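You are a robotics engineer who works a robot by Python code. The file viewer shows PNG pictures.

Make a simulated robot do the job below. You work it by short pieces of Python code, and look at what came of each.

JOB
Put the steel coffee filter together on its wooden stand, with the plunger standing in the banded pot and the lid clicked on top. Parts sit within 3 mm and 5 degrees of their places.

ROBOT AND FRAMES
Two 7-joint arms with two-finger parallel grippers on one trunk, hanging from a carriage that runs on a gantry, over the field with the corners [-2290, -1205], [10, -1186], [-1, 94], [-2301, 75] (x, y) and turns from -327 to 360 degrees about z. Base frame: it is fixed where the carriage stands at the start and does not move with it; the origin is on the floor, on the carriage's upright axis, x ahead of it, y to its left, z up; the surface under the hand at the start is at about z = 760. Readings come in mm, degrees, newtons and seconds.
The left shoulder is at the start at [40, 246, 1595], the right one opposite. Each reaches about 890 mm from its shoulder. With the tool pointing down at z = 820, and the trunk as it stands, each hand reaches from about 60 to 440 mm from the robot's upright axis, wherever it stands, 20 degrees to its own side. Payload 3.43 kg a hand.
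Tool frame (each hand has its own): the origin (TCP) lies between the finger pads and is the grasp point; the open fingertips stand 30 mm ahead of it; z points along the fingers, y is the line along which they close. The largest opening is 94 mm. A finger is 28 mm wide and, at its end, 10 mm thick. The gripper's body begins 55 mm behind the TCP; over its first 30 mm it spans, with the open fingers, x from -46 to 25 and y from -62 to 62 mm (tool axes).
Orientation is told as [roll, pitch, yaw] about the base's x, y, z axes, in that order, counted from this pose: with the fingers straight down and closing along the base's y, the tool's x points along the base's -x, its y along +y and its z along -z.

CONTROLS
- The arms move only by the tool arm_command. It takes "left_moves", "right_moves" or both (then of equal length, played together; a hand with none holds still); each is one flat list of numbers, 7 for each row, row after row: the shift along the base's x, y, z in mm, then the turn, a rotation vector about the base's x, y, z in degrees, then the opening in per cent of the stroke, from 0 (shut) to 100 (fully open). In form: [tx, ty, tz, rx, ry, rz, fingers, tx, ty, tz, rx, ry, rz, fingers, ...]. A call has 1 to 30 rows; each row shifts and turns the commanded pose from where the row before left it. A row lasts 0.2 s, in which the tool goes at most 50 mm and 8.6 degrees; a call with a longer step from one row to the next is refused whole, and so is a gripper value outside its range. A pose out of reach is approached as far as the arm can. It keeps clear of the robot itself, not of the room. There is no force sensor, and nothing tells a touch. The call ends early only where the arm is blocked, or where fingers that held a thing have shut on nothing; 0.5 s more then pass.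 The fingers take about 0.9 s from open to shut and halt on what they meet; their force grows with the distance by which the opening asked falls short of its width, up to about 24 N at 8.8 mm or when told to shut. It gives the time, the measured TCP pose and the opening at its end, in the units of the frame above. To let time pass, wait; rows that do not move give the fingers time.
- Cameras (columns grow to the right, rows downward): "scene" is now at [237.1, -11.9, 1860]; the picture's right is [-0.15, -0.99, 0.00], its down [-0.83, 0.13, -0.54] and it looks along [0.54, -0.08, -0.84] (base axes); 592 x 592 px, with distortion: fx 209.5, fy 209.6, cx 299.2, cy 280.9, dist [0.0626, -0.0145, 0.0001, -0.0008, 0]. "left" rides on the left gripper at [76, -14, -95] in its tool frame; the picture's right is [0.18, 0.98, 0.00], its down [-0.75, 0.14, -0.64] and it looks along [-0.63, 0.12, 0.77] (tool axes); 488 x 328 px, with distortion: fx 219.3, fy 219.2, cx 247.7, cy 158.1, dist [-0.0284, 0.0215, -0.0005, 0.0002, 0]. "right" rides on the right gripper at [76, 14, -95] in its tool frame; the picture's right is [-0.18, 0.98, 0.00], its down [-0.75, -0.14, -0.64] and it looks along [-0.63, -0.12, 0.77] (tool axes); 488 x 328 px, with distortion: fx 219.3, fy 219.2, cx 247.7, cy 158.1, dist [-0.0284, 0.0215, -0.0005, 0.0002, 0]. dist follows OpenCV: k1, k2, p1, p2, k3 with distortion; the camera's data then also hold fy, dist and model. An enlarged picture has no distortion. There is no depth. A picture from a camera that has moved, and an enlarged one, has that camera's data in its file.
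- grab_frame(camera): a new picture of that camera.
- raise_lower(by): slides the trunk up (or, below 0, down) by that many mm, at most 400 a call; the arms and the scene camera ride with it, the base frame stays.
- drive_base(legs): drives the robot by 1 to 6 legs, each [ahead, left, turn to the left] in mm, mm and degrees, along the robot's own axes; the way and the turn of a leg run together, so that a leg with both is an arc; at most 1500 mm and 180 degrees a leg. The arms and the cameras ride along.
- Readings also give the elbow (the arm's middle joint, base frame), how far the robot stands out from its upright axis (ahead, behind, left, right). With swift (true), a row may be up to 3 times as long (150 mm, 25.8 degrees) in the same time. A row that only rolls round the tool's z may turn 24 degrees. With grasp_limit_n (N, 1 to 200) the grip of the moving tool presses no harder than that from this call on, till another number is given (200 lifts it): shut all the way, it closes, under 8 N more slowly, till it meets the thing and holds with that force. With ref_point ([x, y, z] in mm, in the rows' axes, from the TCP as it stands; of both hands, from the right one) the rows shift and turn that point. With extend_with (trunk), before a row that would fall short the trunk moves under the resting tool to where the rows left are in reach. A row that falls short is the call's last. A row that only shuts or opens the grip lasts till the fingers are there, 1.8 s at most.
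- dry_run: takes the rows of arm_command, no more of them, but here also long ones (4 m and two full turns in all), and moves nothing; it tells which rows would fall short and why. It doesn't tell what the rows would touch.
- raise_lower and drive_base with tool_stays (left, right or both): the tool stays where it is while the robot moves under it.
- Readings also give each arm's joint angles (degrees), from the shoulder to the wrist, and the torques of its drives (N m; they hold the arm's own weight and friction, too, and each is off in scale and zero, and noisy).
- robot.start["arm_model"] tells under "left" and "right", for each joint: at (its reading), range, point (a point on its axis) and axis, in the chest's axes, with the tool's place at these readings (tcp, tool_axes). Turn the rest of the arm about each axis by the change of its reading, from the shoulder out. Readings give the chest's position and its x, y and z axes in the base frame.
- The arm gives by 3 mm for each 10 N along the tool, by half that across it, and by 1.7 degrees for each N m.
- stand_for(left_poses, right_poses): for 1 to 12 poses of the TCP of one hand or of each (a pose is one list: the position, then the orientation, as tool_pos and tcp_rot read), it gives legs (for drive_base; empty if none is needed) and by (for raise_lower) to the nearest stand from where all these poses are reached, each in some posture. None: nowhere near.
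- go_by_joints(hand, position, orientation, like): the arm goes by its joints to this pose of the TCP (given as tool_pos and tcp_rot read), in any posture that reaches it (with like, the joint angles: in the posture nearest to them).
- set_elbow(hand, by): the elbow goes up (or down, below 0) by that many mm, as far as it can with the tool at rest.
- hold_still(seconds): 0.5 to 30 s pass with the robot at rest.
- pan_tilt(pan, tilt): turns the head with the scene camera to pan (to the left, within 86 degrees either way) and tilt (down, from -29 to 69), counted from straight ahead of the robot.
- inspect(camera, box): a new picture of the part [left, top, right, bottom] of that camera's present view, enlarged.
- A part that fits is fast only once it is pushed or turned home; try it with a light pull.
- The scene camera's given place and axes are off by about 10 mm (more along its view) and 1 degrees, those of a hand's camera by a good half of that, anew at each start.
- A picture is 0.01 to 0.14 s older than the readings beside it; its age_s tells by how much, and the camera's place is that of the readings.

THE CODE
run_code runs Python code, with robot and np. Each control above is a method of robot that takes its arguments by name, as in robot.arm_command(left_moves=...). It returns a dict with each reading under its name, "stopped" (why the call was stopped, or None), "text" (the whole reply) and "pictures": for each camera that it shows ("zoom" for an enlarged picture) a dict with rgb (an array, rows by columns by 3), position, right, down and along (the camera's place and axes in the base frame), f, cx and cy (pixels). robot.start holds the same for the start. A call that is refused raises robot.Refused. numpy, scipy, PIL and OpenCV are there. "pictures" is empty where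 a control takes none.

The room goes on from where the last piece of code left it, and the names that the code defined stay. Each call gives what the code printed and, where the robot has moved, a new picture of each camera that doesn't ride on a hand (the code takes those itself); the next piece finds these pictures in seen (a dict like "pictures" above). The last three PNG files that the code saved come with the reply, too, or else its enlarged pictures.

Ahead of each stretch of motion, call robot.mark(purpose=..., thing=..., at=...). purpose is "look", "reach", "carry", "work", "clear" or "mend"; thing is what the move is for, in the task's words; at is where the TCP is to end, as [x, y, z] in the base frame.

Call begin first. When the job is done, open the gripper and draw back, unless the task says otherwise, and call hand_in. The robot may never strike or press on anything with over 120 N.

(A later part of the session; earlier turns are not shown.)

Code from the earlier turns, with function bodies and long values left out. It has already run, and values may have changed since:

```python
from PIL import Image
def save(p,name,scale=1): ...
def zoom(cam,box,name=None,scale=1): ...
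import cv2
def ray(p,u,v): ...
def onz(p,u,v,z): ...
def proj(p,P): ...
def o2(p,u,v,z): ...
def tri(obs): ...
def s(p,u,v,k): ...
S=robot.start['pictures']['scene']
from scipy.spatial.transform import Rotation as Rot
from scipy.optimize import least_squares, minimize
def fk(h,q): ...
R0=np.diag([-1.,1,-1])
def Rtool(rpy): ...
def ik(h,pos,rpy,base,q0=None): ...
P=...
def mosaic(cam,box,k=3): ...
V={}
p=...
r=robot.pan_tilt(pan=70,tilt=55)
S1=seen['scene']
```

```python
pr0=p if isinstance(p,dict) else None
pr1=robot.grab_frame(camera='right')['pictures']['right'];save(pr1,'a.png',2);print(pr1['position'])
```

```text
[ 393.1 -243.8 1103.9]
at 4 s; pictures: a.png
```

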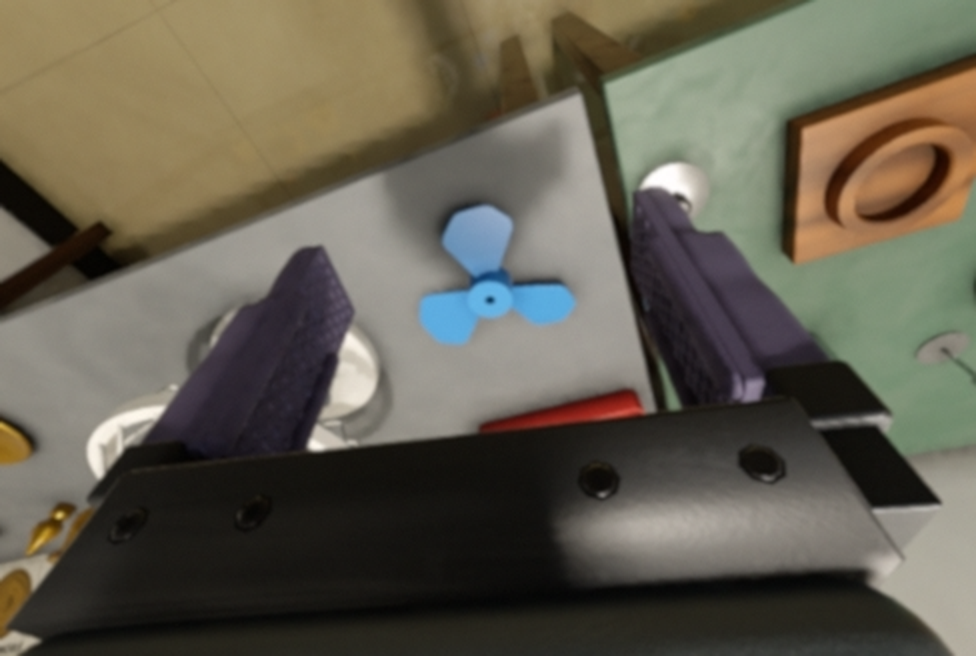

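```python
pr0=dict(pr1);pr0.update(position=np.array([427.6,-172.1,1105.8]),right=np.array([0.1828,0.9831,-0.0007]),down=np.array([0.7544,-0.1398,0.6414]),along=np.array([0.6305,-0.1178,-0.7673]))
X,e=tri([(S,392,308),(pr0,0,247)]);print(X,e,np.hypot(*X[:2]))
rim=np.array([onz(S,392+23*np.cos(a),308+20*np.sin(a),X[2]-15) for a in np.linspace(0,6.28,12)]);print(np.hypot(rim[:,0],rim[:,1]).min())
```

```text
[ 597.1 -490.   981.1] [10. 10.] 772.4311925149378
671.4421686886842
at 4 s; pictures: none, as the robot has not moved
```

```python
r=robot.drive_base(legs=[[0,0,-55]]);print(r['stopped'],r['text']);last=r
V[1]=mosaic('left',[0,0,488,215],3);save(V[1],'a.png')
```

```text
None clock: 6.7
left_tool_pos: [496.9, -281.9, 1108.5]
left_tcp_rot: [-0.2, 0.2, -57.5]
left_finger_gap: 94.0
left_joint angles: [5.5, 2.0, 12.7, 94.9, 4.1, -101.0, -7.3]
left_joint torques: [8.54, 1.38, -0.44, 5.9, -0.04, 0.0, 0.02]
left_elbow: [286.0, 7.6, 1259.9]
right_tool_pos: [24.3, -538.8, 1008.9]
right_tcp_rot: [0.1, 0.1, -67.1]
right_finger_gap: 93.8
right_joint angles: [14.2, -3.1, -7.2, 68.6, 9.6, -82.9, -1.7]
right_joint torques: [15.17, -1.0, -0.13, 10.25, 0.09, -0.01, 0.17]
right_elbow: [-148.3, -230.7, 1274.2]
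trunk travel left (down, up): [-748.0, 33.0]
robot x, y, heading: [1.2, -0.7, -66.7]
stands out: [551.0, 94.0, 413.0, 307.0]
chest position: [0.0, -0.1, 1596.0]
chest axes: [[0.3883, -0.9215, 0.0], [0.9215, 0.3883, 0.0], [0.0, 0.0, 1.0]]
head pan, tilt: [70.0, 55.0]
at 7 s; pictures: scene, a.png
```

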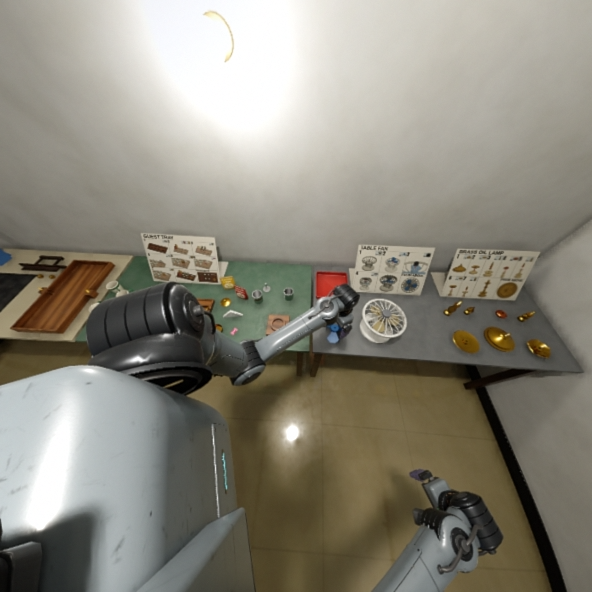

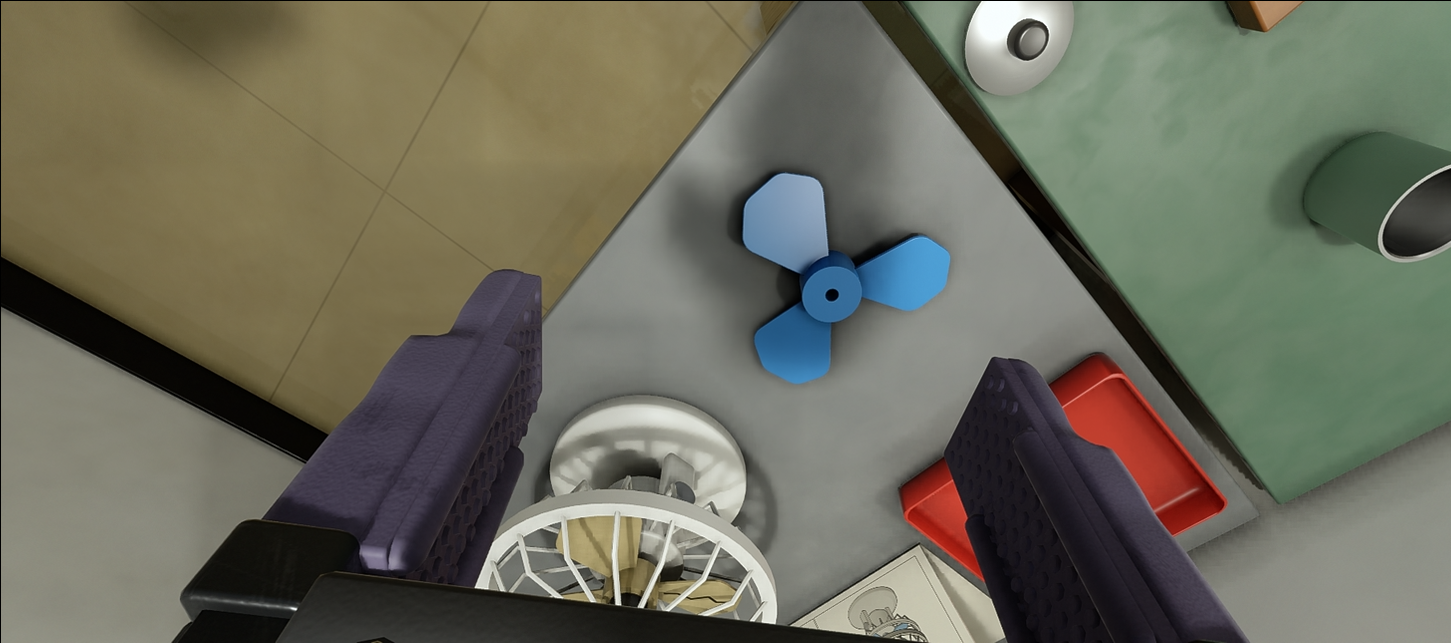

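```python
def cur(): return np.array(last['left_tool_pos'],float),np.array(last['left_tcp_rot'],float)
grip=100
def rows_to(wps,rpy=None,g=None,step=40,rstep=7.5,ease=True):
    p0,r0=cur();pts=np.vstack([p0]+[np.array(w,float) for w in wps])
    seg=np.linalg.norm(np.diff(pts,axis=0),axis=1);cs=np.r_[0,np.cumsum(seg)]
    rv=np.zeros(3) if rpy is None else (Rot.from_euler('xyz',rpy,degrees=True)*Rot.from_euler('xyz',r0,degrees=True).inv()).as_rotvec(degrees=True)
    n0=max(cs[-1]/step,np.linalg.norm(rv)/rstep)
    n=max(1,int(np.ceil(n0)))
    w=np.ones(n)
    if ease and n>1: w=np.r_[.5,np.ones(n-1),.5]
    t=np.r_[0,np.cumsum(w)]/w.sum()
    Q=np.stack([np.interp(t*cs[-1],cs,pts[:,i]) for i in range(3)],1)
    g=grip if g is None else g
    return [[*(Q[i+1]-Q[i]),*(rv*(t[i+1]-t[i])),g] for i in range(len(w))]
def run(rows,**kw):
    global last,grip
    r=robot.arm_command(left_moves=[float(x) for row in rows for x in row],**kw);last=r;grip=rows[-1][6];show(r);return r
def show(r):
    print('t',r['clock'],'pos',r['left_tool_pos'],'rot',r['left_tcp_rot'],'gap',r['left_finger_gap'],'chest z',r['chest position'][2],'stopped',r['stopped'])
    print('   q',r['left_joint angles'],'tau',r['left_joint torques'],'elbow',r['left_elbow'])
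    extra=[l for l in r['text'].split('\n') if not l.startswith(('clock','left_','right_','trunk travel','robot x','stands out','chest','head pan'))]
    if extra: print('   ',extra)
def dry(rows): print(robot.dry_run(left_moves=[float(x) for row in rows for x in row])['text'])
def goto(wps,rpy=None,g=None,step=40,**kw): return run(rows_to(wps,rpy,g,step),**kw)
dry(rows_to([[590,-180,1105],[780,-46,1105]],[0,0,0]))
goto([[590,-180,1105]],[0,0,-8])
V[2]=mosaic('left',[0,0,488,215],3);save(V[2],'a.png')
```

```text
every row is in reach
t 8.8 pos [591.2, -177.3, 1104.0] rot [-0.1, -0.1, -8.1] gap 94.0 chest z 1596.0 stopped None
   q [3.0, 5.6, 26.2, 94.9, 20.6, -100.7, 12.2] tau [7.26, 6.1, -0.7, 5.43, -0.05, -0.03, 0.11] elbow [305.8, 35.9, 1262.8]
    ["left joints allow a turn about the tool's z of: [250.0, -200.0]"]
at 9 s; pictures: scene, a.png
```

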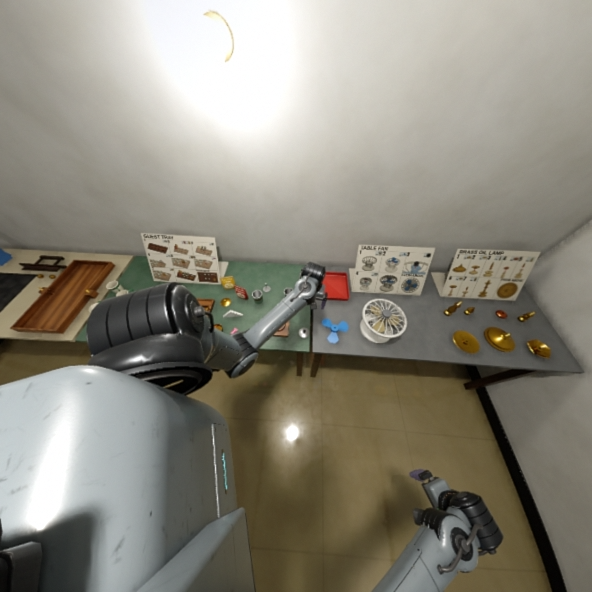

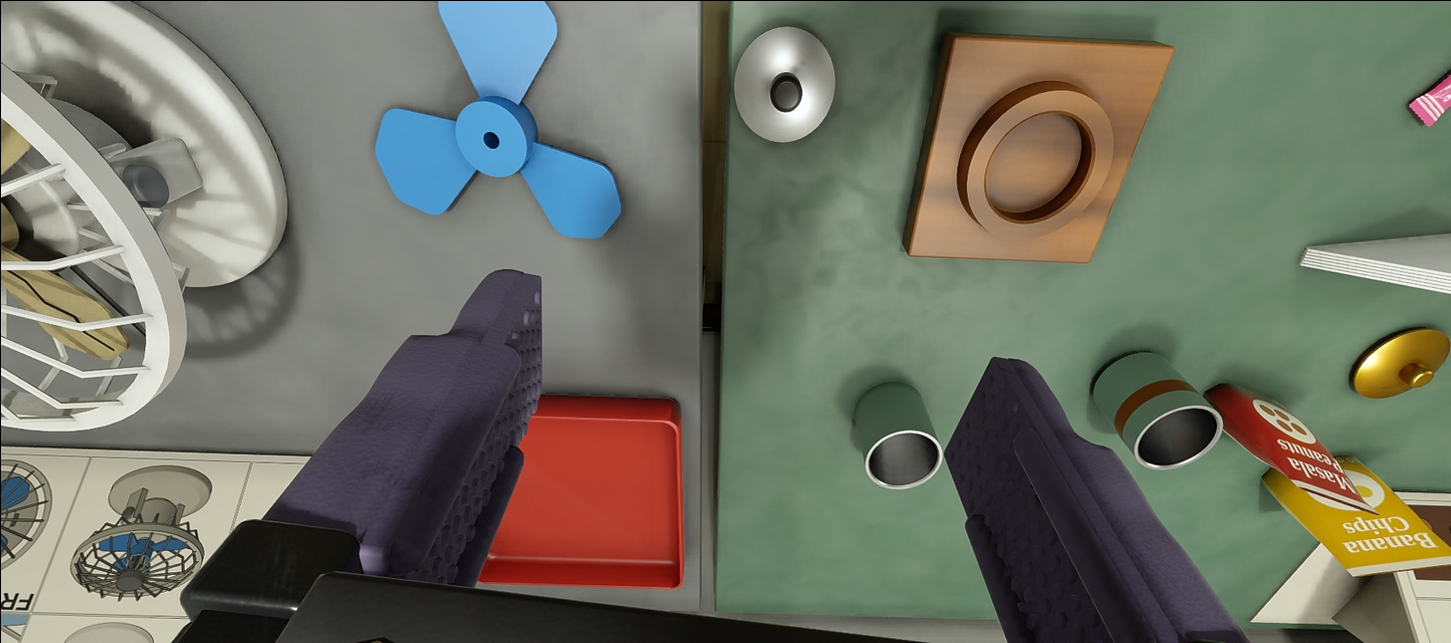

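```python
V['2h']=mosaic('left',[235,0,425,175],6)
goto([[785,-48,1104]],[0,0,0])
V[3]=mosaic('left',[0,0,488,215],3);save(V[3],'a.png')
V['3h']=mosaic('left',[215,0,460,130],6);save(V['3h'],'b.png')
```

```text
t 10.7 pos [782.9, -50.2, 1105.5] rot [0.1, 0.1, 0.1] gap 94.0 chest z 1596.0 stopped None
   q [18.0, 23.3, 49.7, 62.9, 13.9, -92.1, -0.3] tau [7.59, 13.76, -1.0, 5.49, 0.18, 0.05, 0.09] elbow [429.0, 14.8, 1313.9]
    ["left joints allow a turn about the tool's z of: [280.0, -300.0]"]
at 11 s; pictures: scene, a.png, b.png
```

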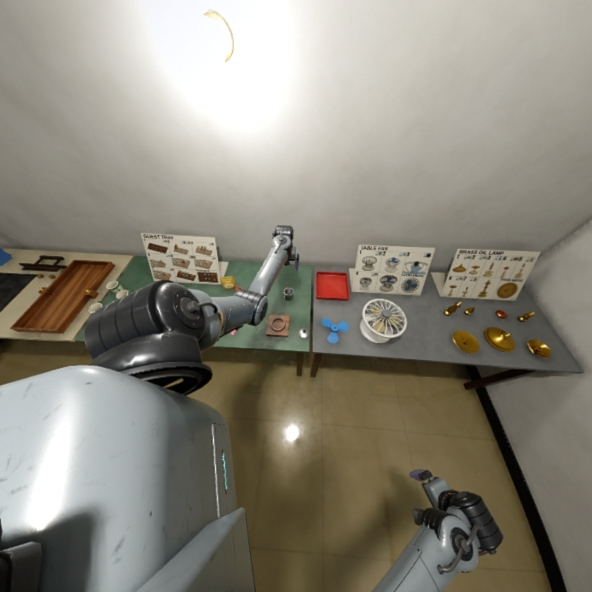

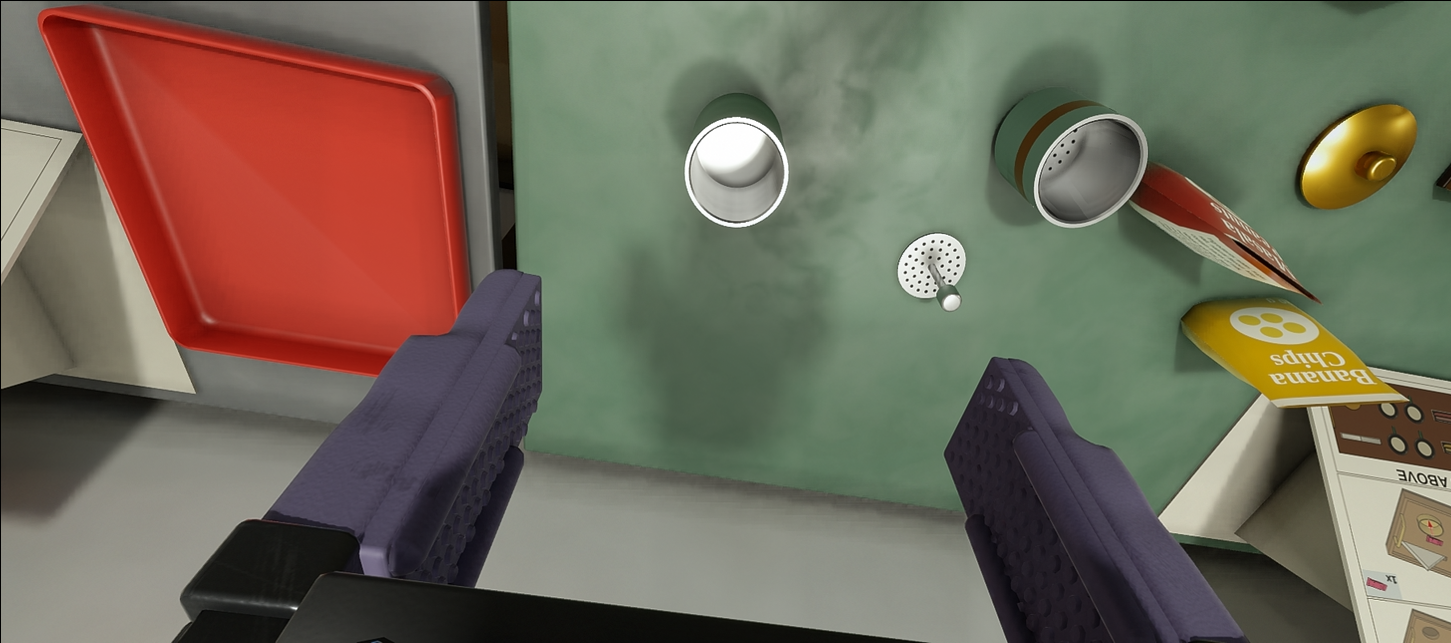

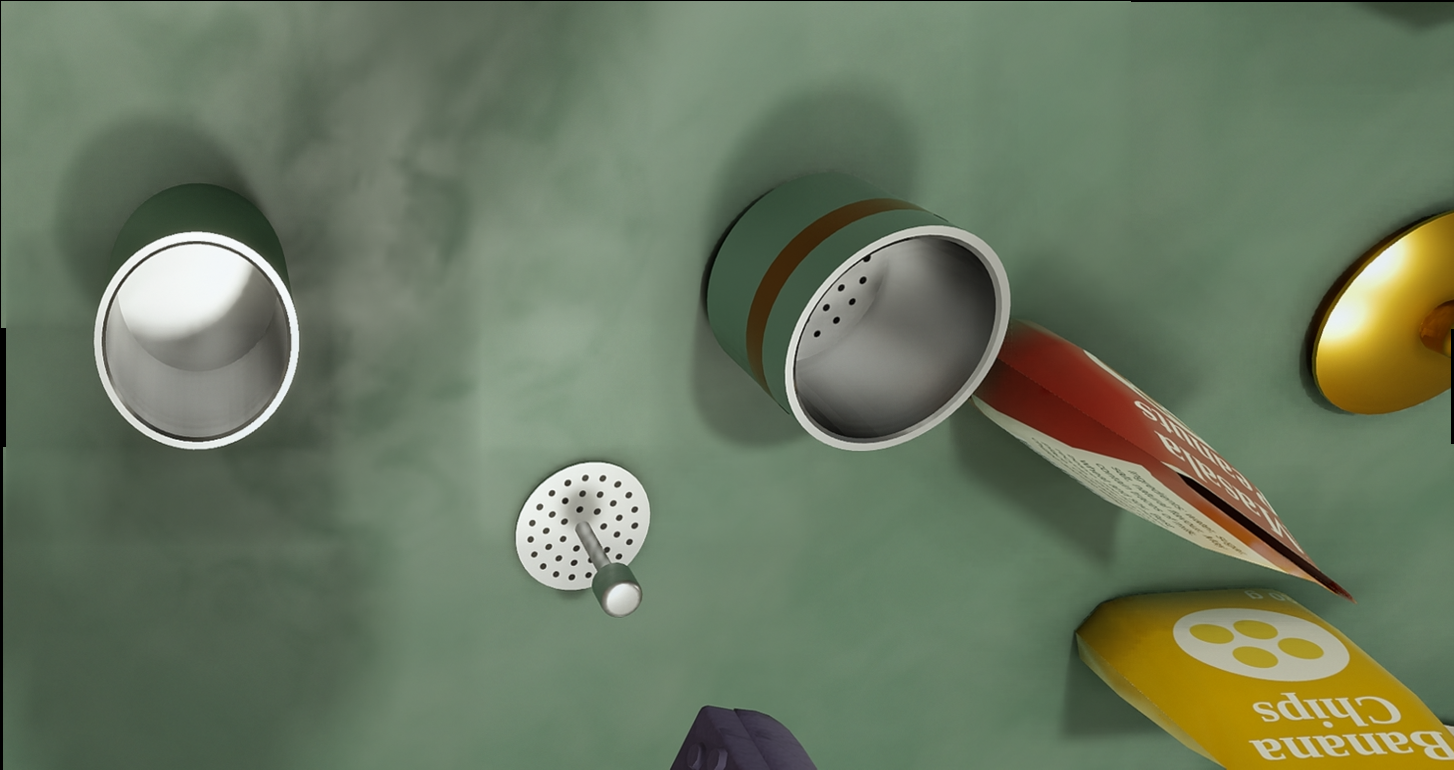

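```python
CT=np.array([76,-14,-95.])
CR=np.array([[0.1829,0.9831,0],[-0.7539,0.1403,-0.6418],[-0.631,0.1172,0.7668]]).T
u_,_,vt_=np.linalg.svd(CR);CR=u_@vt_
def toolpose(p):
    Rc=np.stack([p['right'],p['down'],p['along']],1);u,_,vt=np.linalg.svd(Rc);Rt=u@vt@CR.T
    return np.array(p['position'])-Rt@CT,Rt
def tp(p):
    t,R=toolpose(p);return t,np.round(Rot.from_matrix(R@R0).as_euler('xyz',degrees=True),2).tolist()
for k in V: print(k,tp(V[k]))
print('plain rim',tri([(V[2],903,459),(V[3],736,172),(V[0],259,470)]))
print('band rim',tri([(V[2],1178,436),(V[3],1090,170)]))
r=robot.raise_lower(by=-220);last=r;show(r)
V[4]=mosaic('left',[0,0,488,215],3);save(V[4],'a.png');print(tp(V[4]))
```

```text
0 (array([ 505.7,  267. , 1107.1]), [-0.0, -0.0, -0.0])
1 (array([ 498. , -281.4, 1107.3]), [-0.08, 0.24, -57.51])
2 (array([ 590.4, -177.5, 1105.6]), [-0.14, -0.16, -7.99])
2h (array([ 590.4, -177.5, 1105.6]), [-0.14, -0.16, -7.99])
3 (array([ 784.3,  -49.8, 1106.4]), [-0.02, 0.07, 0.14])
3h (array([ 784.3,  -49.8, 1106.4]), [-0.02, 0.07, 0.14])
plain rim (array([807.9, -46.1, 823.8]), array([2. , 0.4, 2.4]))
band rim (array([768.9, 134.7, 839.5]), array([0.1, 0.1]))
t 13.9 pos [782.7, -49.5, 884.8] rot [0.1, 0.0, 0.1] gap 94.0 chest z 1374.6 stopped None
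   q [17.8, 23.2, 49.7, 63.2, 13.8, -92.2, -0.1] tau [8.19, 13.1, -0.26, 5.09, -0.02, -0.01, 0.05] elbow [428.6, 16.8, 1092.1]
(array([783.7, -51. , 885.8]), [0.06, -0.02, 0.14])
at 14 s; pictures: scene, a.png
```

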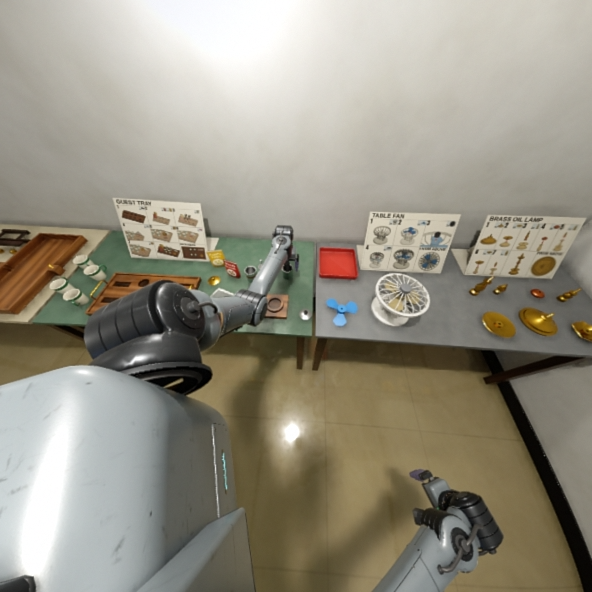

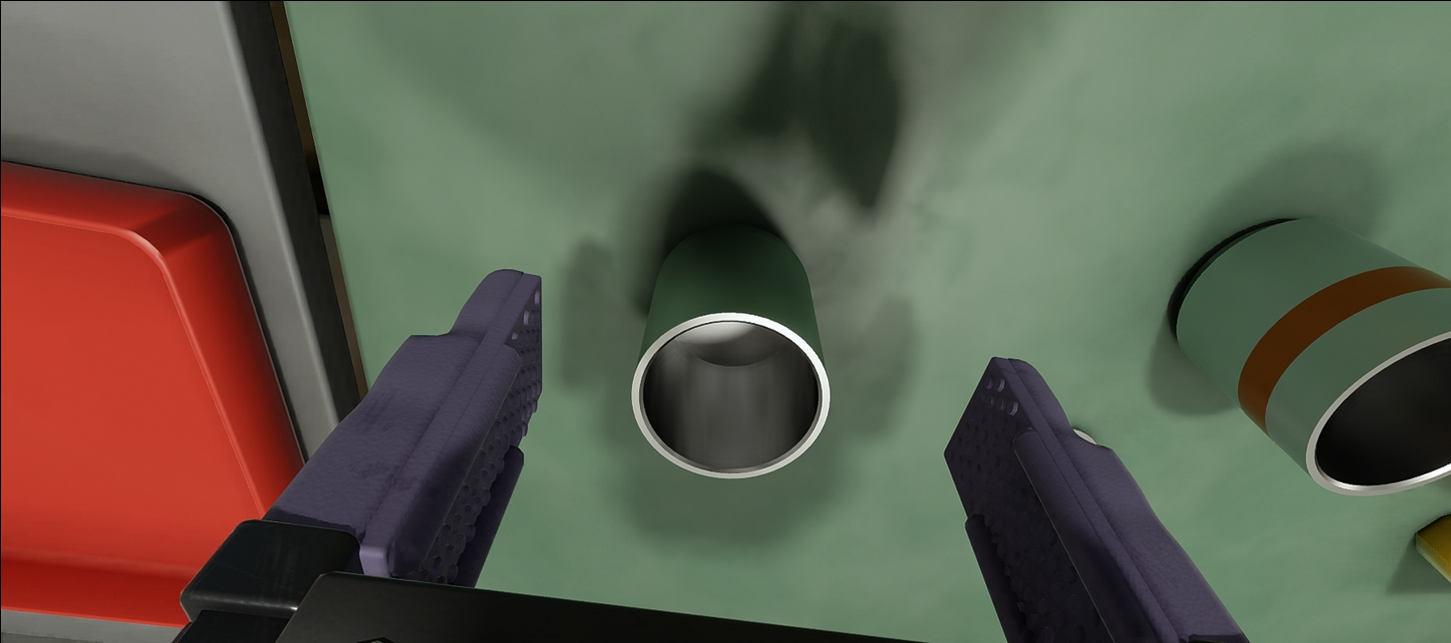

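```python
from scipy.ndimage import map_coordinates, gaussian_filter, gaussian_filter1d
def circ(c,r,a): return np.stack([c[0]+r*np.cos(a),c[1]+r*np.sin(a),np.full_like(a,c[2])],1)
def back(p,uv,z):
    d=np.array(p['along'])+((uv[:,0]-p['cx'])/p['f'])[:,None]*np.array(p['right'])+((uv[:,1]-p['cy'])/p['f'])[:,None]*np.array(p['down'])
    o=np.array(p['position']);return o+d*((z-o[2])/d[:,2])[:,None]
def fitc(X,r=None):
    if r is None:
        A=np.c_[2*X[:,:2],np.ones(len(X))];s_=np.linalg.lstsq(A,(X[:,:2]**2).sum(1),rcond=None)[0]
        x0=[s_[0],s_[1],np.sqrt(s_[2]+s_[0]**2+s_[1]**2)]
        R=least_squares(lambda x:np.hypot(X[:,0]-x[0],X[:,1]-x[1])-x[2],x0,loss='cauchy',f_scale=.2);return R.x,R.fun
    x0=fitc(X)[0][:2]
    R=least_squares(lambda x:np.hypot(X[:,0]-x[0],X[:,1]-x[1])-r,x0,loss='cauchy',f_scale=.2);return np.r_[R.x,r],R.fun
def edgefit(p,seeds,z,pol=-1,arc=(0,360),ws=(4,2.5,2),n=120,c0=None):
    img=gaussian_filter(p['rgb'].astype(float),(0.6,0.6,0))
    x=fitc(back(p,np.array(seeds,float),z))[0] if c0 is None else np.array(c0,float)
    a=np.radians(np.linspace(arc[0],arc[1],n,endpoint=False))
    for w in ws:
        uv=proj(p,circ([x[0],x[1],z],x[2],a));tg=proj(p,circ([x[0],x[1],z],x[2],a+.01))-uv
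        nr=np.c_[tg[:,1],-tg[:,0]];nr/=np.linalg.norm(nr,axis=1)[:,None]
        nr*=np.sign(((proj(p,circ([x[0],x[1],z],x[2]+1,a))-uv)*nr).sum(1))[:,None]
        ts=np.arange(-w-1,w+1.01,.125);Q=uv[:,None]+ts[None,:,None]*nr[:,None]
        pr=np.stack([map_coordinates(img[...,c],[Q[...,1],Q[...,0]],order=1,mode='nearest') for c in range(3)],-1)
        g=gaussian_filter1d(pr,4,axis=1,order=1,mode='nearest')*8
        g=np.linalg.norm(g,axis=-1)/1.73 if pol==0 else pol*g.mean(-1)
        g=g[:,8:-8];i=g.argmax(1);E=uv+ts[8:-8][i][:,None]*nr
        ok=(g.max(1)>2)&(i>0)&(i<g.shape[1]-1)&(E[:,0]>6)&(E[:,1]>6)&(E[:,0]<img.shape[1]-6)&(E[:,1]<img.shape[0]-6)
        E=E[ok];x,res=fitc(back(p,E,z))
    k=np.abs(res)<max(.12,3*np.median(np.abs(res)));return E[k],x,res[k].std()
def crop(p,pts,circles=(),m=25,size=360):
    pts=np.atleast_2d(pts);c=(pts.max(0)+pts.min(0))/2;h=(pts.max(0)-pts.min(0)).max()/2+m;k=size/(2*h)
    M=np.array([[k,0,-k*(c[0]-h)],[0,k,-k*(c[1]-h)]]);im=cv2.warpAffine(p['rgb'],M,(size,size),flags=cv2.INTER_CUBIC)
    for q in pts: cv2.circle(im,tuple(np.round(M@np.r_[q,1]).astype(int)),1,(255,0,0),-1)
    return im
def sheet(ims,name,nc=4):
    while len(ims)%nc: ims=ims+[np.zeros_like(ims[0])]
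    Image.fromarray(np.vstack([np.hstack(ims[i:i+nc]) for i in range(0,len(ims),nc)])).save(name)
OB={}
def add(name,k,seeds,z,**kw):
    E,x,sd=edgefit(V[k],seeds,z,**kw);OB[(name,k)]=E;print(name,k,len(E),np.round(x,2).tolist(),round(sd,2));return crop(V[k],E)
ims=[add('plain',2,[(865,460),(942,457),(903,430),(900,489)],824),
add('plain',3,[(685,172),(788,172),(736,117),(736,227)],824),
add('plain',4,[(632,396),(829,396),(731,313),(731,478)],824),
add('plain',1,[(1378,235),(1408,263),(1445,251),(1445,168),(1400,195)],824),
add('plain',0,[(216,458),(240,444),(270,498),(235,487),(280,456)],824),
add('band',2,[(1134,450),(1222,423),(1195,405),(1160,468)],839),
add('band',3,[(1034,188),(1148,153),(1108,114),(1072,227)],839),
add('band',4,[(1306,458),(1360,496),(1440,333),(1440,482),(1350,385)],839),
add('lid',2,[(734,85),(834,85),(786,27),(783,142)],770),
add('lid',1,[(965,45),(1003,96),(1073,20),(980,3),(1050,72)],770),
add('lid',0,[(5,42),(50,75),(71,122),(45,147),(5,133)],770,pol=0),
add('disc',3,[(897,270),(966,260),(937,233),(926,298)],762)]
sheet(ims,'a.png')
V['4h']=mosaic('left',[140,60,375,190],6);save(V['4h'],'b.png');save(V['2h'],'c.png')
```

```text
plain 2 105 [811.7, -44.7, 28.27] 0.07
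plain 3 117 [809.48, -45.69, 28.34] 0.05
plain 4 116 [811.44, -47.64, 28.47] 0.05
plain 1 64 [819.53, -43.73, 28.22] 0.07
plain 0 72 [807.19, -47.99, 27.87] 0.1
band 2 103 [771.39, 135.73, 28.09] 0.11
band 3 120 [770.54, 135.69, 28.16] 0.08
band 4 65 [771.77, 133.41, 27.98] 0.06
lid 2 117 [582.83, -151.69, 29.02] 0.05
lid 1 70 [589.13, -150.71, 29.08] 0.06
lid 0 54 [579.72, -151.32, 28.65] 0.05
disc 3 107 [860.13, 101.82, 23.14] 0.07
at 14 s; pictures: a.png, b.png, c.png
```

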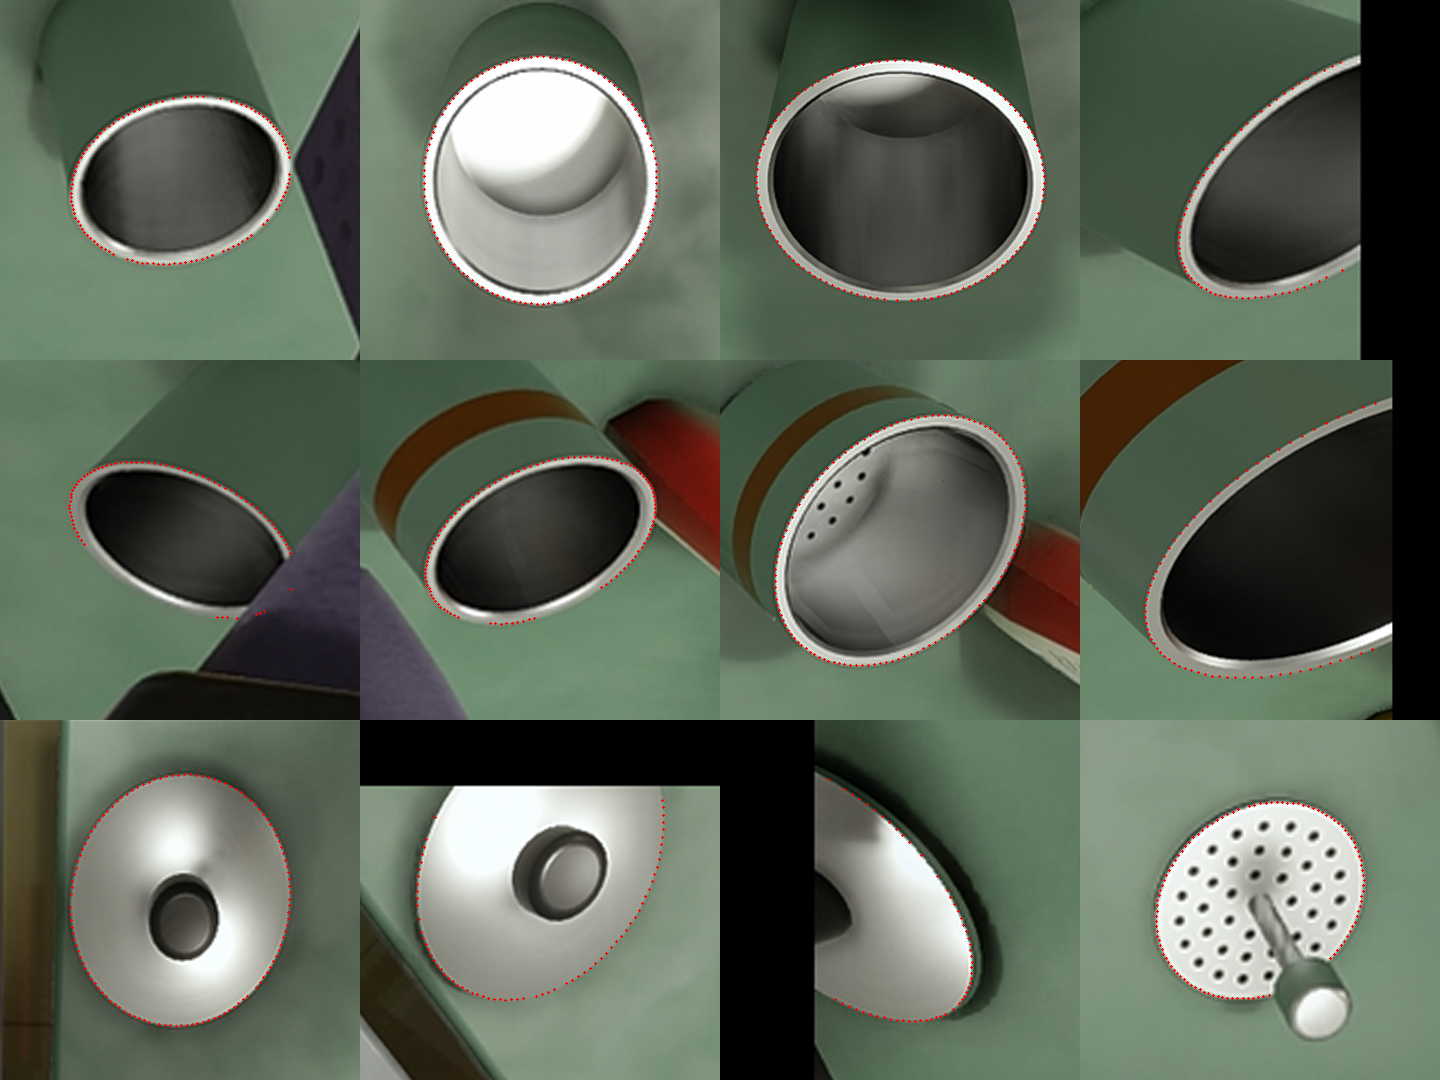

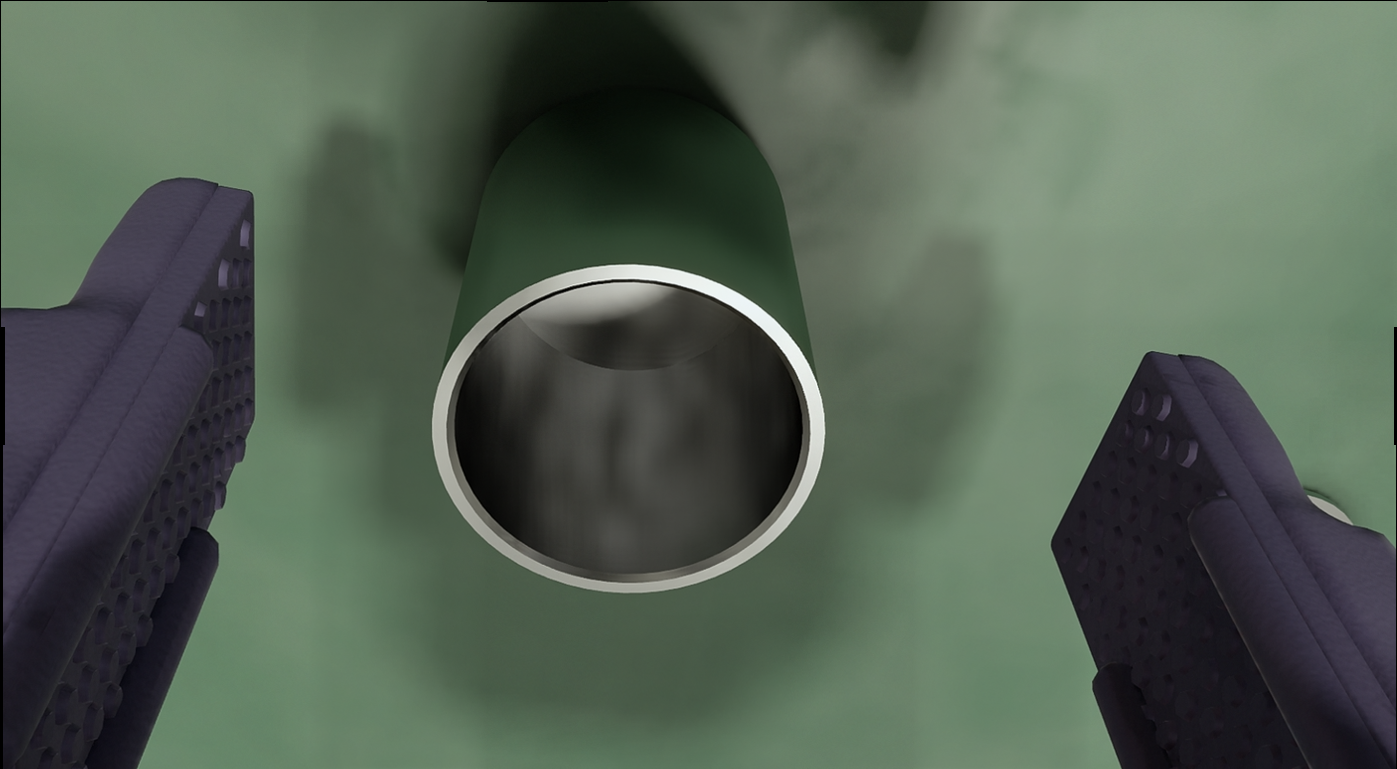

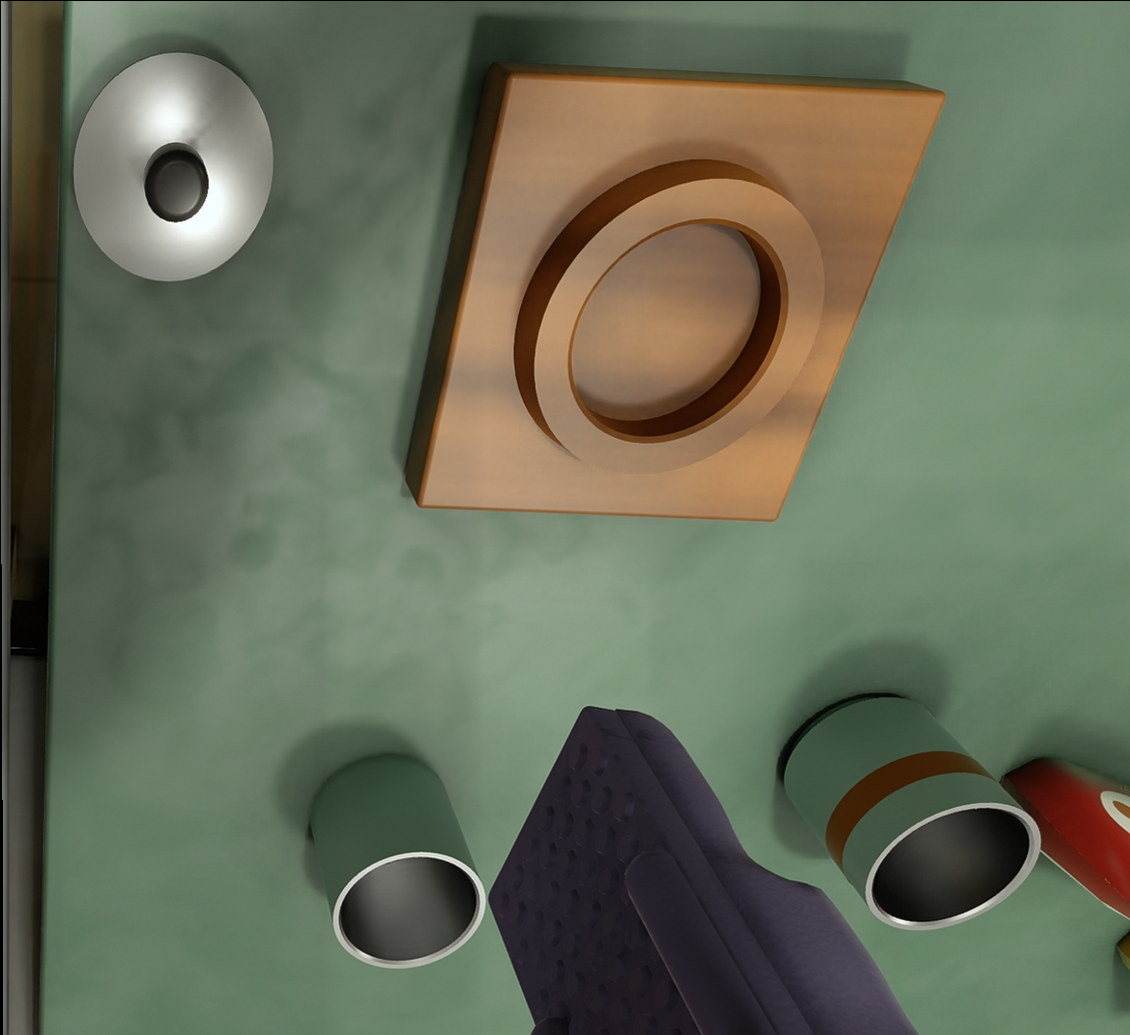

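```python
PT={'NR':{0:(131,73),2:(954,37)},'NL':{0:(358,109),2:(1174,47)},'FL':{0:(389,304),2:(1089,262)},'FR':{0:(203,274),2:(909,256),1:(1266,32)},
    'hole':{1:(832,295),2:(491,140)},'gk':{0:(758,448),2:(1420,378),3:(1382,169)}}
add('ring','2h',[(569,358),(788,295),(708,218),(646,442)],788,pol=1,ws=(3,2,2))
add('ring',0,[(201,186),(312,230),(238,153),(282,256)],788,pol=1,ws=(2,1.5,1.5))
FC=[((254,191),1,-1),((255,424),-1,-1),((1149,350),1,1),((1050,545),-1,1)]
CI={'plain':[811,-46,824,28],'band':[771,135,839,28],'lid':[583,-151,770,29],'ring':[620,0,788,31]}
def vk(k): return str(k).rstrip('hab')
def corr(p,m,dp=np.zeros(6),tool=False):
    t,R=toolpose(p);t=t+dp[:3];R=Rot.from_rotvec(np.radians(dp[3:])).as_matrix()@R
    if tool: t=np.zeros(3);R=R0
    Rc=R@Rot.from_rotvec(np.radians(m[3:])).as_matrix()@CR
    q=dict(p);q.update(position=t+R@(CT+m[:3]),right=Rc[:,0],down=Rc[:,1],along=Rc[:,2]);return q
def bundle(fing=True,verbose=True):
    global MT,DP,CS,PS
    cn=list(CI);pn=list(PT);vs=sorted({vk(k) for (n,k) in OB if n in CI}|{vk(k) for n in PT for k in PT[n]})
    P0=[tri([(V[k],*uv) for k,uv in PT[n].items()])[0] for n in pn]
    x0=np.r_[np.zeros(6),12,np.zeros(6*len(vs)),np.ravel([CI[n] for n in cn]),np.ravel(P0)]
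    def un(x):
        i=7+6*len(vs);return x[:6],x[6],dict(zip(vs,x[7:i].reshape(-1,6))),dict(zip(cn,x[i:i+4*len(cn)].reshape(-1,4))),dict(zip(pn,x[i+4*len(cn):].reshape(-1,3)))
    def f(x):
        m,w,dp,C,Pp=un(x);res=[m[:3]/5,m[3:]/.6]+[np.r_[d[:3]/.6,d[3:]/.08] for d in dp.values()]
        cam={k:corr(V[k],m,dp[vk(k)]) for k in V if vk(k) in dp}
        for (n,k),E in OB.items():
            if n not in C: continue
            c=C[n];X=back(cam[k],E[::2],c[2]);sc=np.linalg.norm(c[:3]-cam[k]['position'])/660
            res.append((np.hypot(X[:,0]-c[0],X[:,1]-c[1])-c[3])/sc/.8)
        for n in pn:
            for k,uv in PT[n].items(): res.append((proj(cam[k],Pp[n])[0]-uv)/1.2)
        if fing:
            q=corr(V['4h'],m,tool=True)
            for uv,sx,sy in FC: res.append((proj(q,[-sx*w,47*sy,-30])[0]-uv)/5)
        return np.concatenate(res)
    R=least_squares(f,x0,loss='soft_l1');m,w,DP,CS,PS=un(R.x);MT=m
    sd=np.sqrt(np.diag(np.linalg.pinv(R.jac.T@R.jac)))
    print('mount',np.round(m,2).tolist(),'sd',np.round(sd[:6],2).tolist(),'w',round(w,1),'cost',round(R.cost,1))
    for n in cn: print(' ',n,np.round(CS[n],2).tolist())
    if verbose:
        for k in DP: print('  view',k,np.round(DP[k],2).tolist())
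        for n in pn: print(' ',n,PS[n])
        q=corr(V['4h'],m,tool=True);print('fingertips',back(q,np.array([c[0] for c in FC],float),-30))
bundle(False);bundle(True)
```

```text
ring 2h 120 [616.06, 2.35, 31.71] 0.04
ring 0 77 [614.87, -14.07, 29.98] 0.14
code16:34: RuntimeWarning: invalid value encountered in sqrt
  sd=np.sqrt(np.diag(np.linalg.pinv(R.jac.T@R.jac)))
mount [-4.13, -1.45, 0.14, 0.32, -0.39, -0.58] sd [1.44, 1.51, 5.0, 0.11, 0.12, 0.19] w 78.9 cost 61.2
  plain [814.69, -48.65, 827.44, 28.04]
  band [774.4, 131.99, 838.77, 28.02]
  lid [589.45, -157.02, 769.86, 29.03]
  ring [617.15, -9.14, 801.73, 30.27]
  view 0 [0.26, 0.16, -0.06, -0.02, 0.17, -0.22]
  view 1 [-0.02, 0.04, 1.01, 0.03, -0.08, 0.05]
  view 2 [0.03, -1.19, -0.37, -0.01, -0.07, -0.04]
  view 3 [-0.28, -0.07, -0.38, -0.04, 0.03, 0.03]
  view 4 [-0.0, 0.56, 0.19, -0.01, -0.05, 0.06]
  NR [559.3 -69.7 784.7]
  NL [556.4  49.7 782. ]
  FL [675.7  51.  785.4]
  FR [677.5 -68.  786.4]
  hole [ 621.6 -324.3  791.8]
  gk [746.7 326.3 788.5]
fingertips [[-11.  -44.4 -30. ]
 [ 17.6 -44.2 -30. ]
 [-11.7  52.3 -30. ]
 [ 16.3  52.5 -30. ]]
mount [-3.27, -4.68, 3.85, 0.27, -0.45, -0.3] sd [0.55, 0.4, 0.73, 0.1, 0.1, 0.13] w 13.7 cost 64.2
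  plain [813.95, -52.24, 824.03, 28.04]
  band [774.55, 128.59, 835.4, 28.04]
  lid [588.28, -159.5, 766.15, 29.03]
  ring [616.59, -11.83, 798.25, 30.25]
  view 0 [0.56, 0.6, -0.05, 0.01, 0.1, -0.12]
  view 1 [0.46, -0.22, 0.57, -0.01, -0.17, 0.03]
  view 2 [-0.3, -0.59, -0.48, -0.01, -0.03, -0.03]
  view 3 [-0.56, -0.22, -0.29, -0.05, 0.04, 0.04]
  view 4 [-0.1, 0.57, 0.3, -0.02, -0.03, 0.07]
  NR [558.5 -72.1 781.1]
  NL [556.1  47.2 778.7]
  FL [675.4  48.  782. ]
  FR [676.7 -70.9 782.9]
  hole [ 619.7 -327.   787.8]
  gk [747.8 323.2 785.1]
fingertips [[-13.6 -46.9 -30. ]
 [ 14.1 -46.9 -30. ]
 [-13.8  47.  -30. ]
 [ 13.4  47.  -30. ]]
at 14 s; pictures: none, as the robot has not moved
```

```python
def cam(k): return corr(V[k],MT,DP.get(vk(k),np.zeros(6)))
def overlay(p,circles,name,gain=1,box=None,k=1):
    im=np.clip(255*(p['rgb']/255.)**(1/gain),0,255).astype(np.uint8)
    if box is None: box=[0,0,im.shape[1],im.shape[0]]
    im=cv2.resize(im[box[1]:box[3],box[0]:box[2]],None,fx=k,fy=k,interpolation=cv2.INTER_CUBIC)
    cols=[(255,0,0),(0,255,255),(255,255,0),(255,0,255),(0,0,255),(0,255,0)]
    for i,c in enumerate(circles):
        for q in proj(p,circ(c[:3],c[3],np.radians(np.arange(0,360,6.)))):
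            cv2.circle(im,tuple(np.round((q-box[:2]+.5)*k-.5).astype(int)),1,cols[i%6],-1)
    if name: Image.fromarray(im).save(name)
    return im
def zhit(p,uv,c,r,far=False):
    o,d=ray(p,*uv);a=d[0]**2+d[1]**2;b=2*((o[0]-c[0])*d[0]+(o[1]-c[1])*d[1]);cc=(o[0]-c[0])**2+(o[1]-c[1])**2-r*r
    t=(-b+(1 if far else -1)*np.sqrt(b*b-4*a*cc))/(2*a);return round(o[2]+t*d[2],1)
pl,bd,rg=CS['plain'],CS['band'],CS['ring']
print('plain bottom',zhit(cam('4h'),(630,87),pl,28),zhit(cam('3h'),(199,183),pl,28),zhit(cam('2h'),(380,754),pl,28),'floor',zhit(cam('4h'),(632,370),pl,25,True))
print('band step',zhit(cam(4),(1225,247),bd,28),'spigot',zhit(cam(4),(1219,242),bd,24.5))
print('ring foot',zhit(cam('2h'),(575,222),rg,42),'ring floor',zhit(cam('2h'),(722,372),rg,29,True))
for nm,sd_,z,pol in [('plain chamfer top',[(447,427),(810,427),(630,279),(630,583)],pl[2],1),('plain bore',[(455,427),(802,427),(630,282),(630,574)],pl[2]-1.5,1)]:
    print(nm,edgefit(cam('4h'),sd_,z,pol=pol,ws=(2,1.5))[1:])
print('ring outer',fitc(back(cam('2h'),np.array([(535,365),(720,178),(826,280),(632,474),(600,235)],float),rg[2])))
overlay(cam('4h'),[pl,[*pl[:2],760,28],[*pl[:2],765,28]],'a.png',gain=1.8,box=[380,40,900,620],k=1.5)
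overlay(cam(0),[rg],'b.png',box=[100,40,420,320],k=3)
```

```text
plain bottom 760.0 760.6 759.3 floor 762.4
band step 763.6 spigot 755.3
ring foot 785.7 ring floor 780.8
plain chamfer top (array([814.1, -52.2,  26. ]), np.float64(0.030809323165392002))
plain bore (array([814.5, -52.1,  25. ]), np.float64(0.042570863738469016))
ring outer (array([616.8, -11.4,  40.2]), array([ 0. ,  0.1, -0. ,  0. , -0.7]))
at 14 s; pictures: a.png, b.png
```

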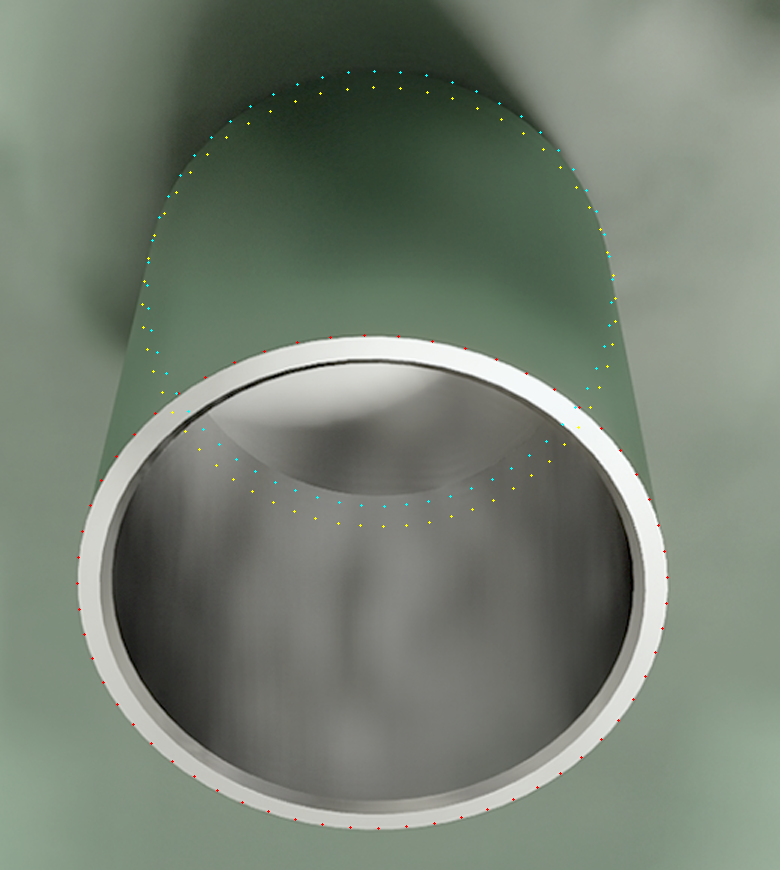

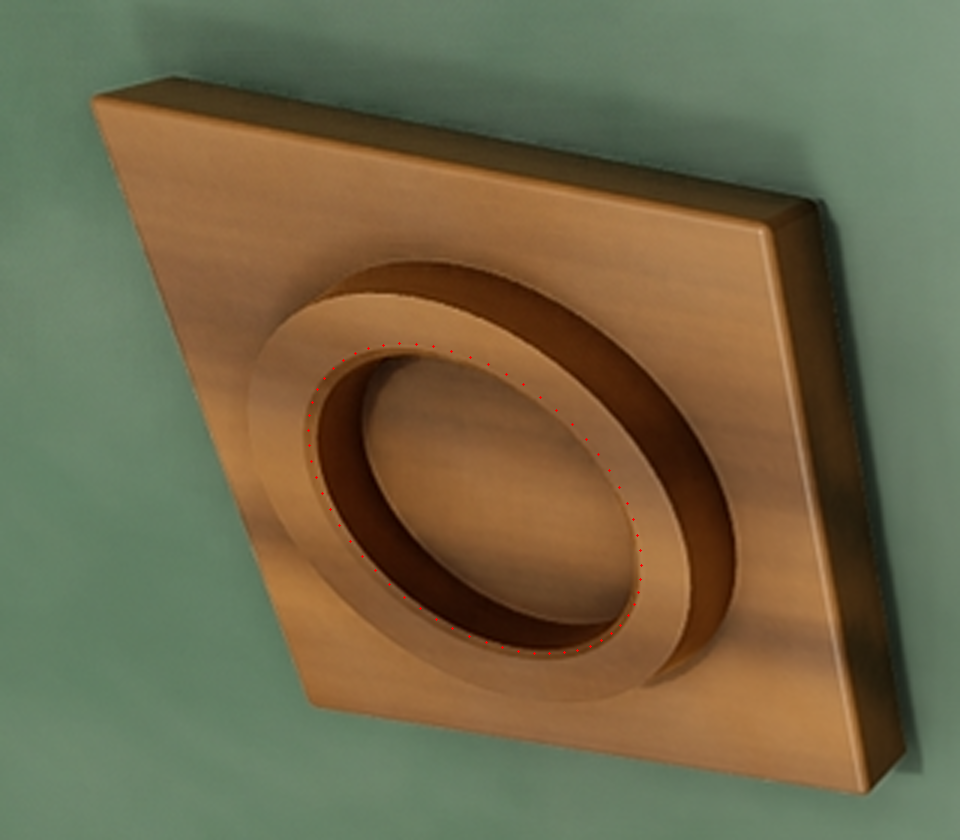

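```python
EST=None
_cur=cur
def cur():
    return (np.array(EST[0],float),np.array(EST[1],float)) if EST is not None else _cur()
def goto(wps,rpy=None,g=None,step=40,extra=(),pre=(),**kw):
    global EST
    rows=list(pre)+rows_to(wps,rpy,g,step)+list(extra);r0=cur()[1]
    r=run(rows,**kw);EST=(np.array(wps[-1],float),r0 if rpy is None else np.array(rpy,float));return r
def G(g,n=1): return [[0,0,0,0,0,0,g]]*n
EST=([783.4,-50.2,885.8],[0,0,0.1])
robot.mark(purpose='reach',thing='plain steel pot',at=[814,-52.2,817])
goto([[806,-52,860],[814,-52.2,838],[814,-52.2,817]],g=78,step=28)
V[5]=mosaic('left',[100,40,400,230],3);save(V[5],'a.png');print(tp(V[5]))
E,x,sd=edgefit(cam(5),None,824,c0=[814,-52.2,28],ws=(8,3,2));print(x,sd,len(E))
```

```text
t 15.1 pos [813.3, -51.8, 816.9] rot [0.1, 0.1, 0.0] gap 73.0 chest z 1374.6 stopped None
   q [27.4, 31.9, 49.6, 32.5, 9.5, -73.4, 1.5] tau [8.74, 14.27, -1.16, 4.89, 0.03, 0.01, 0.11] elbow [483.0, 3.7, 1140.2]
    ["left joints allow a turn about the tool's z of: [220.0, -200.0]"]
(array([814.8, -52.3, 817.5]), [0.05, -0.04, 0.19])
[814.6 -53.5  29.5] 0.16494112730153712 11
at 15 s; pictures: scene, a.png
```

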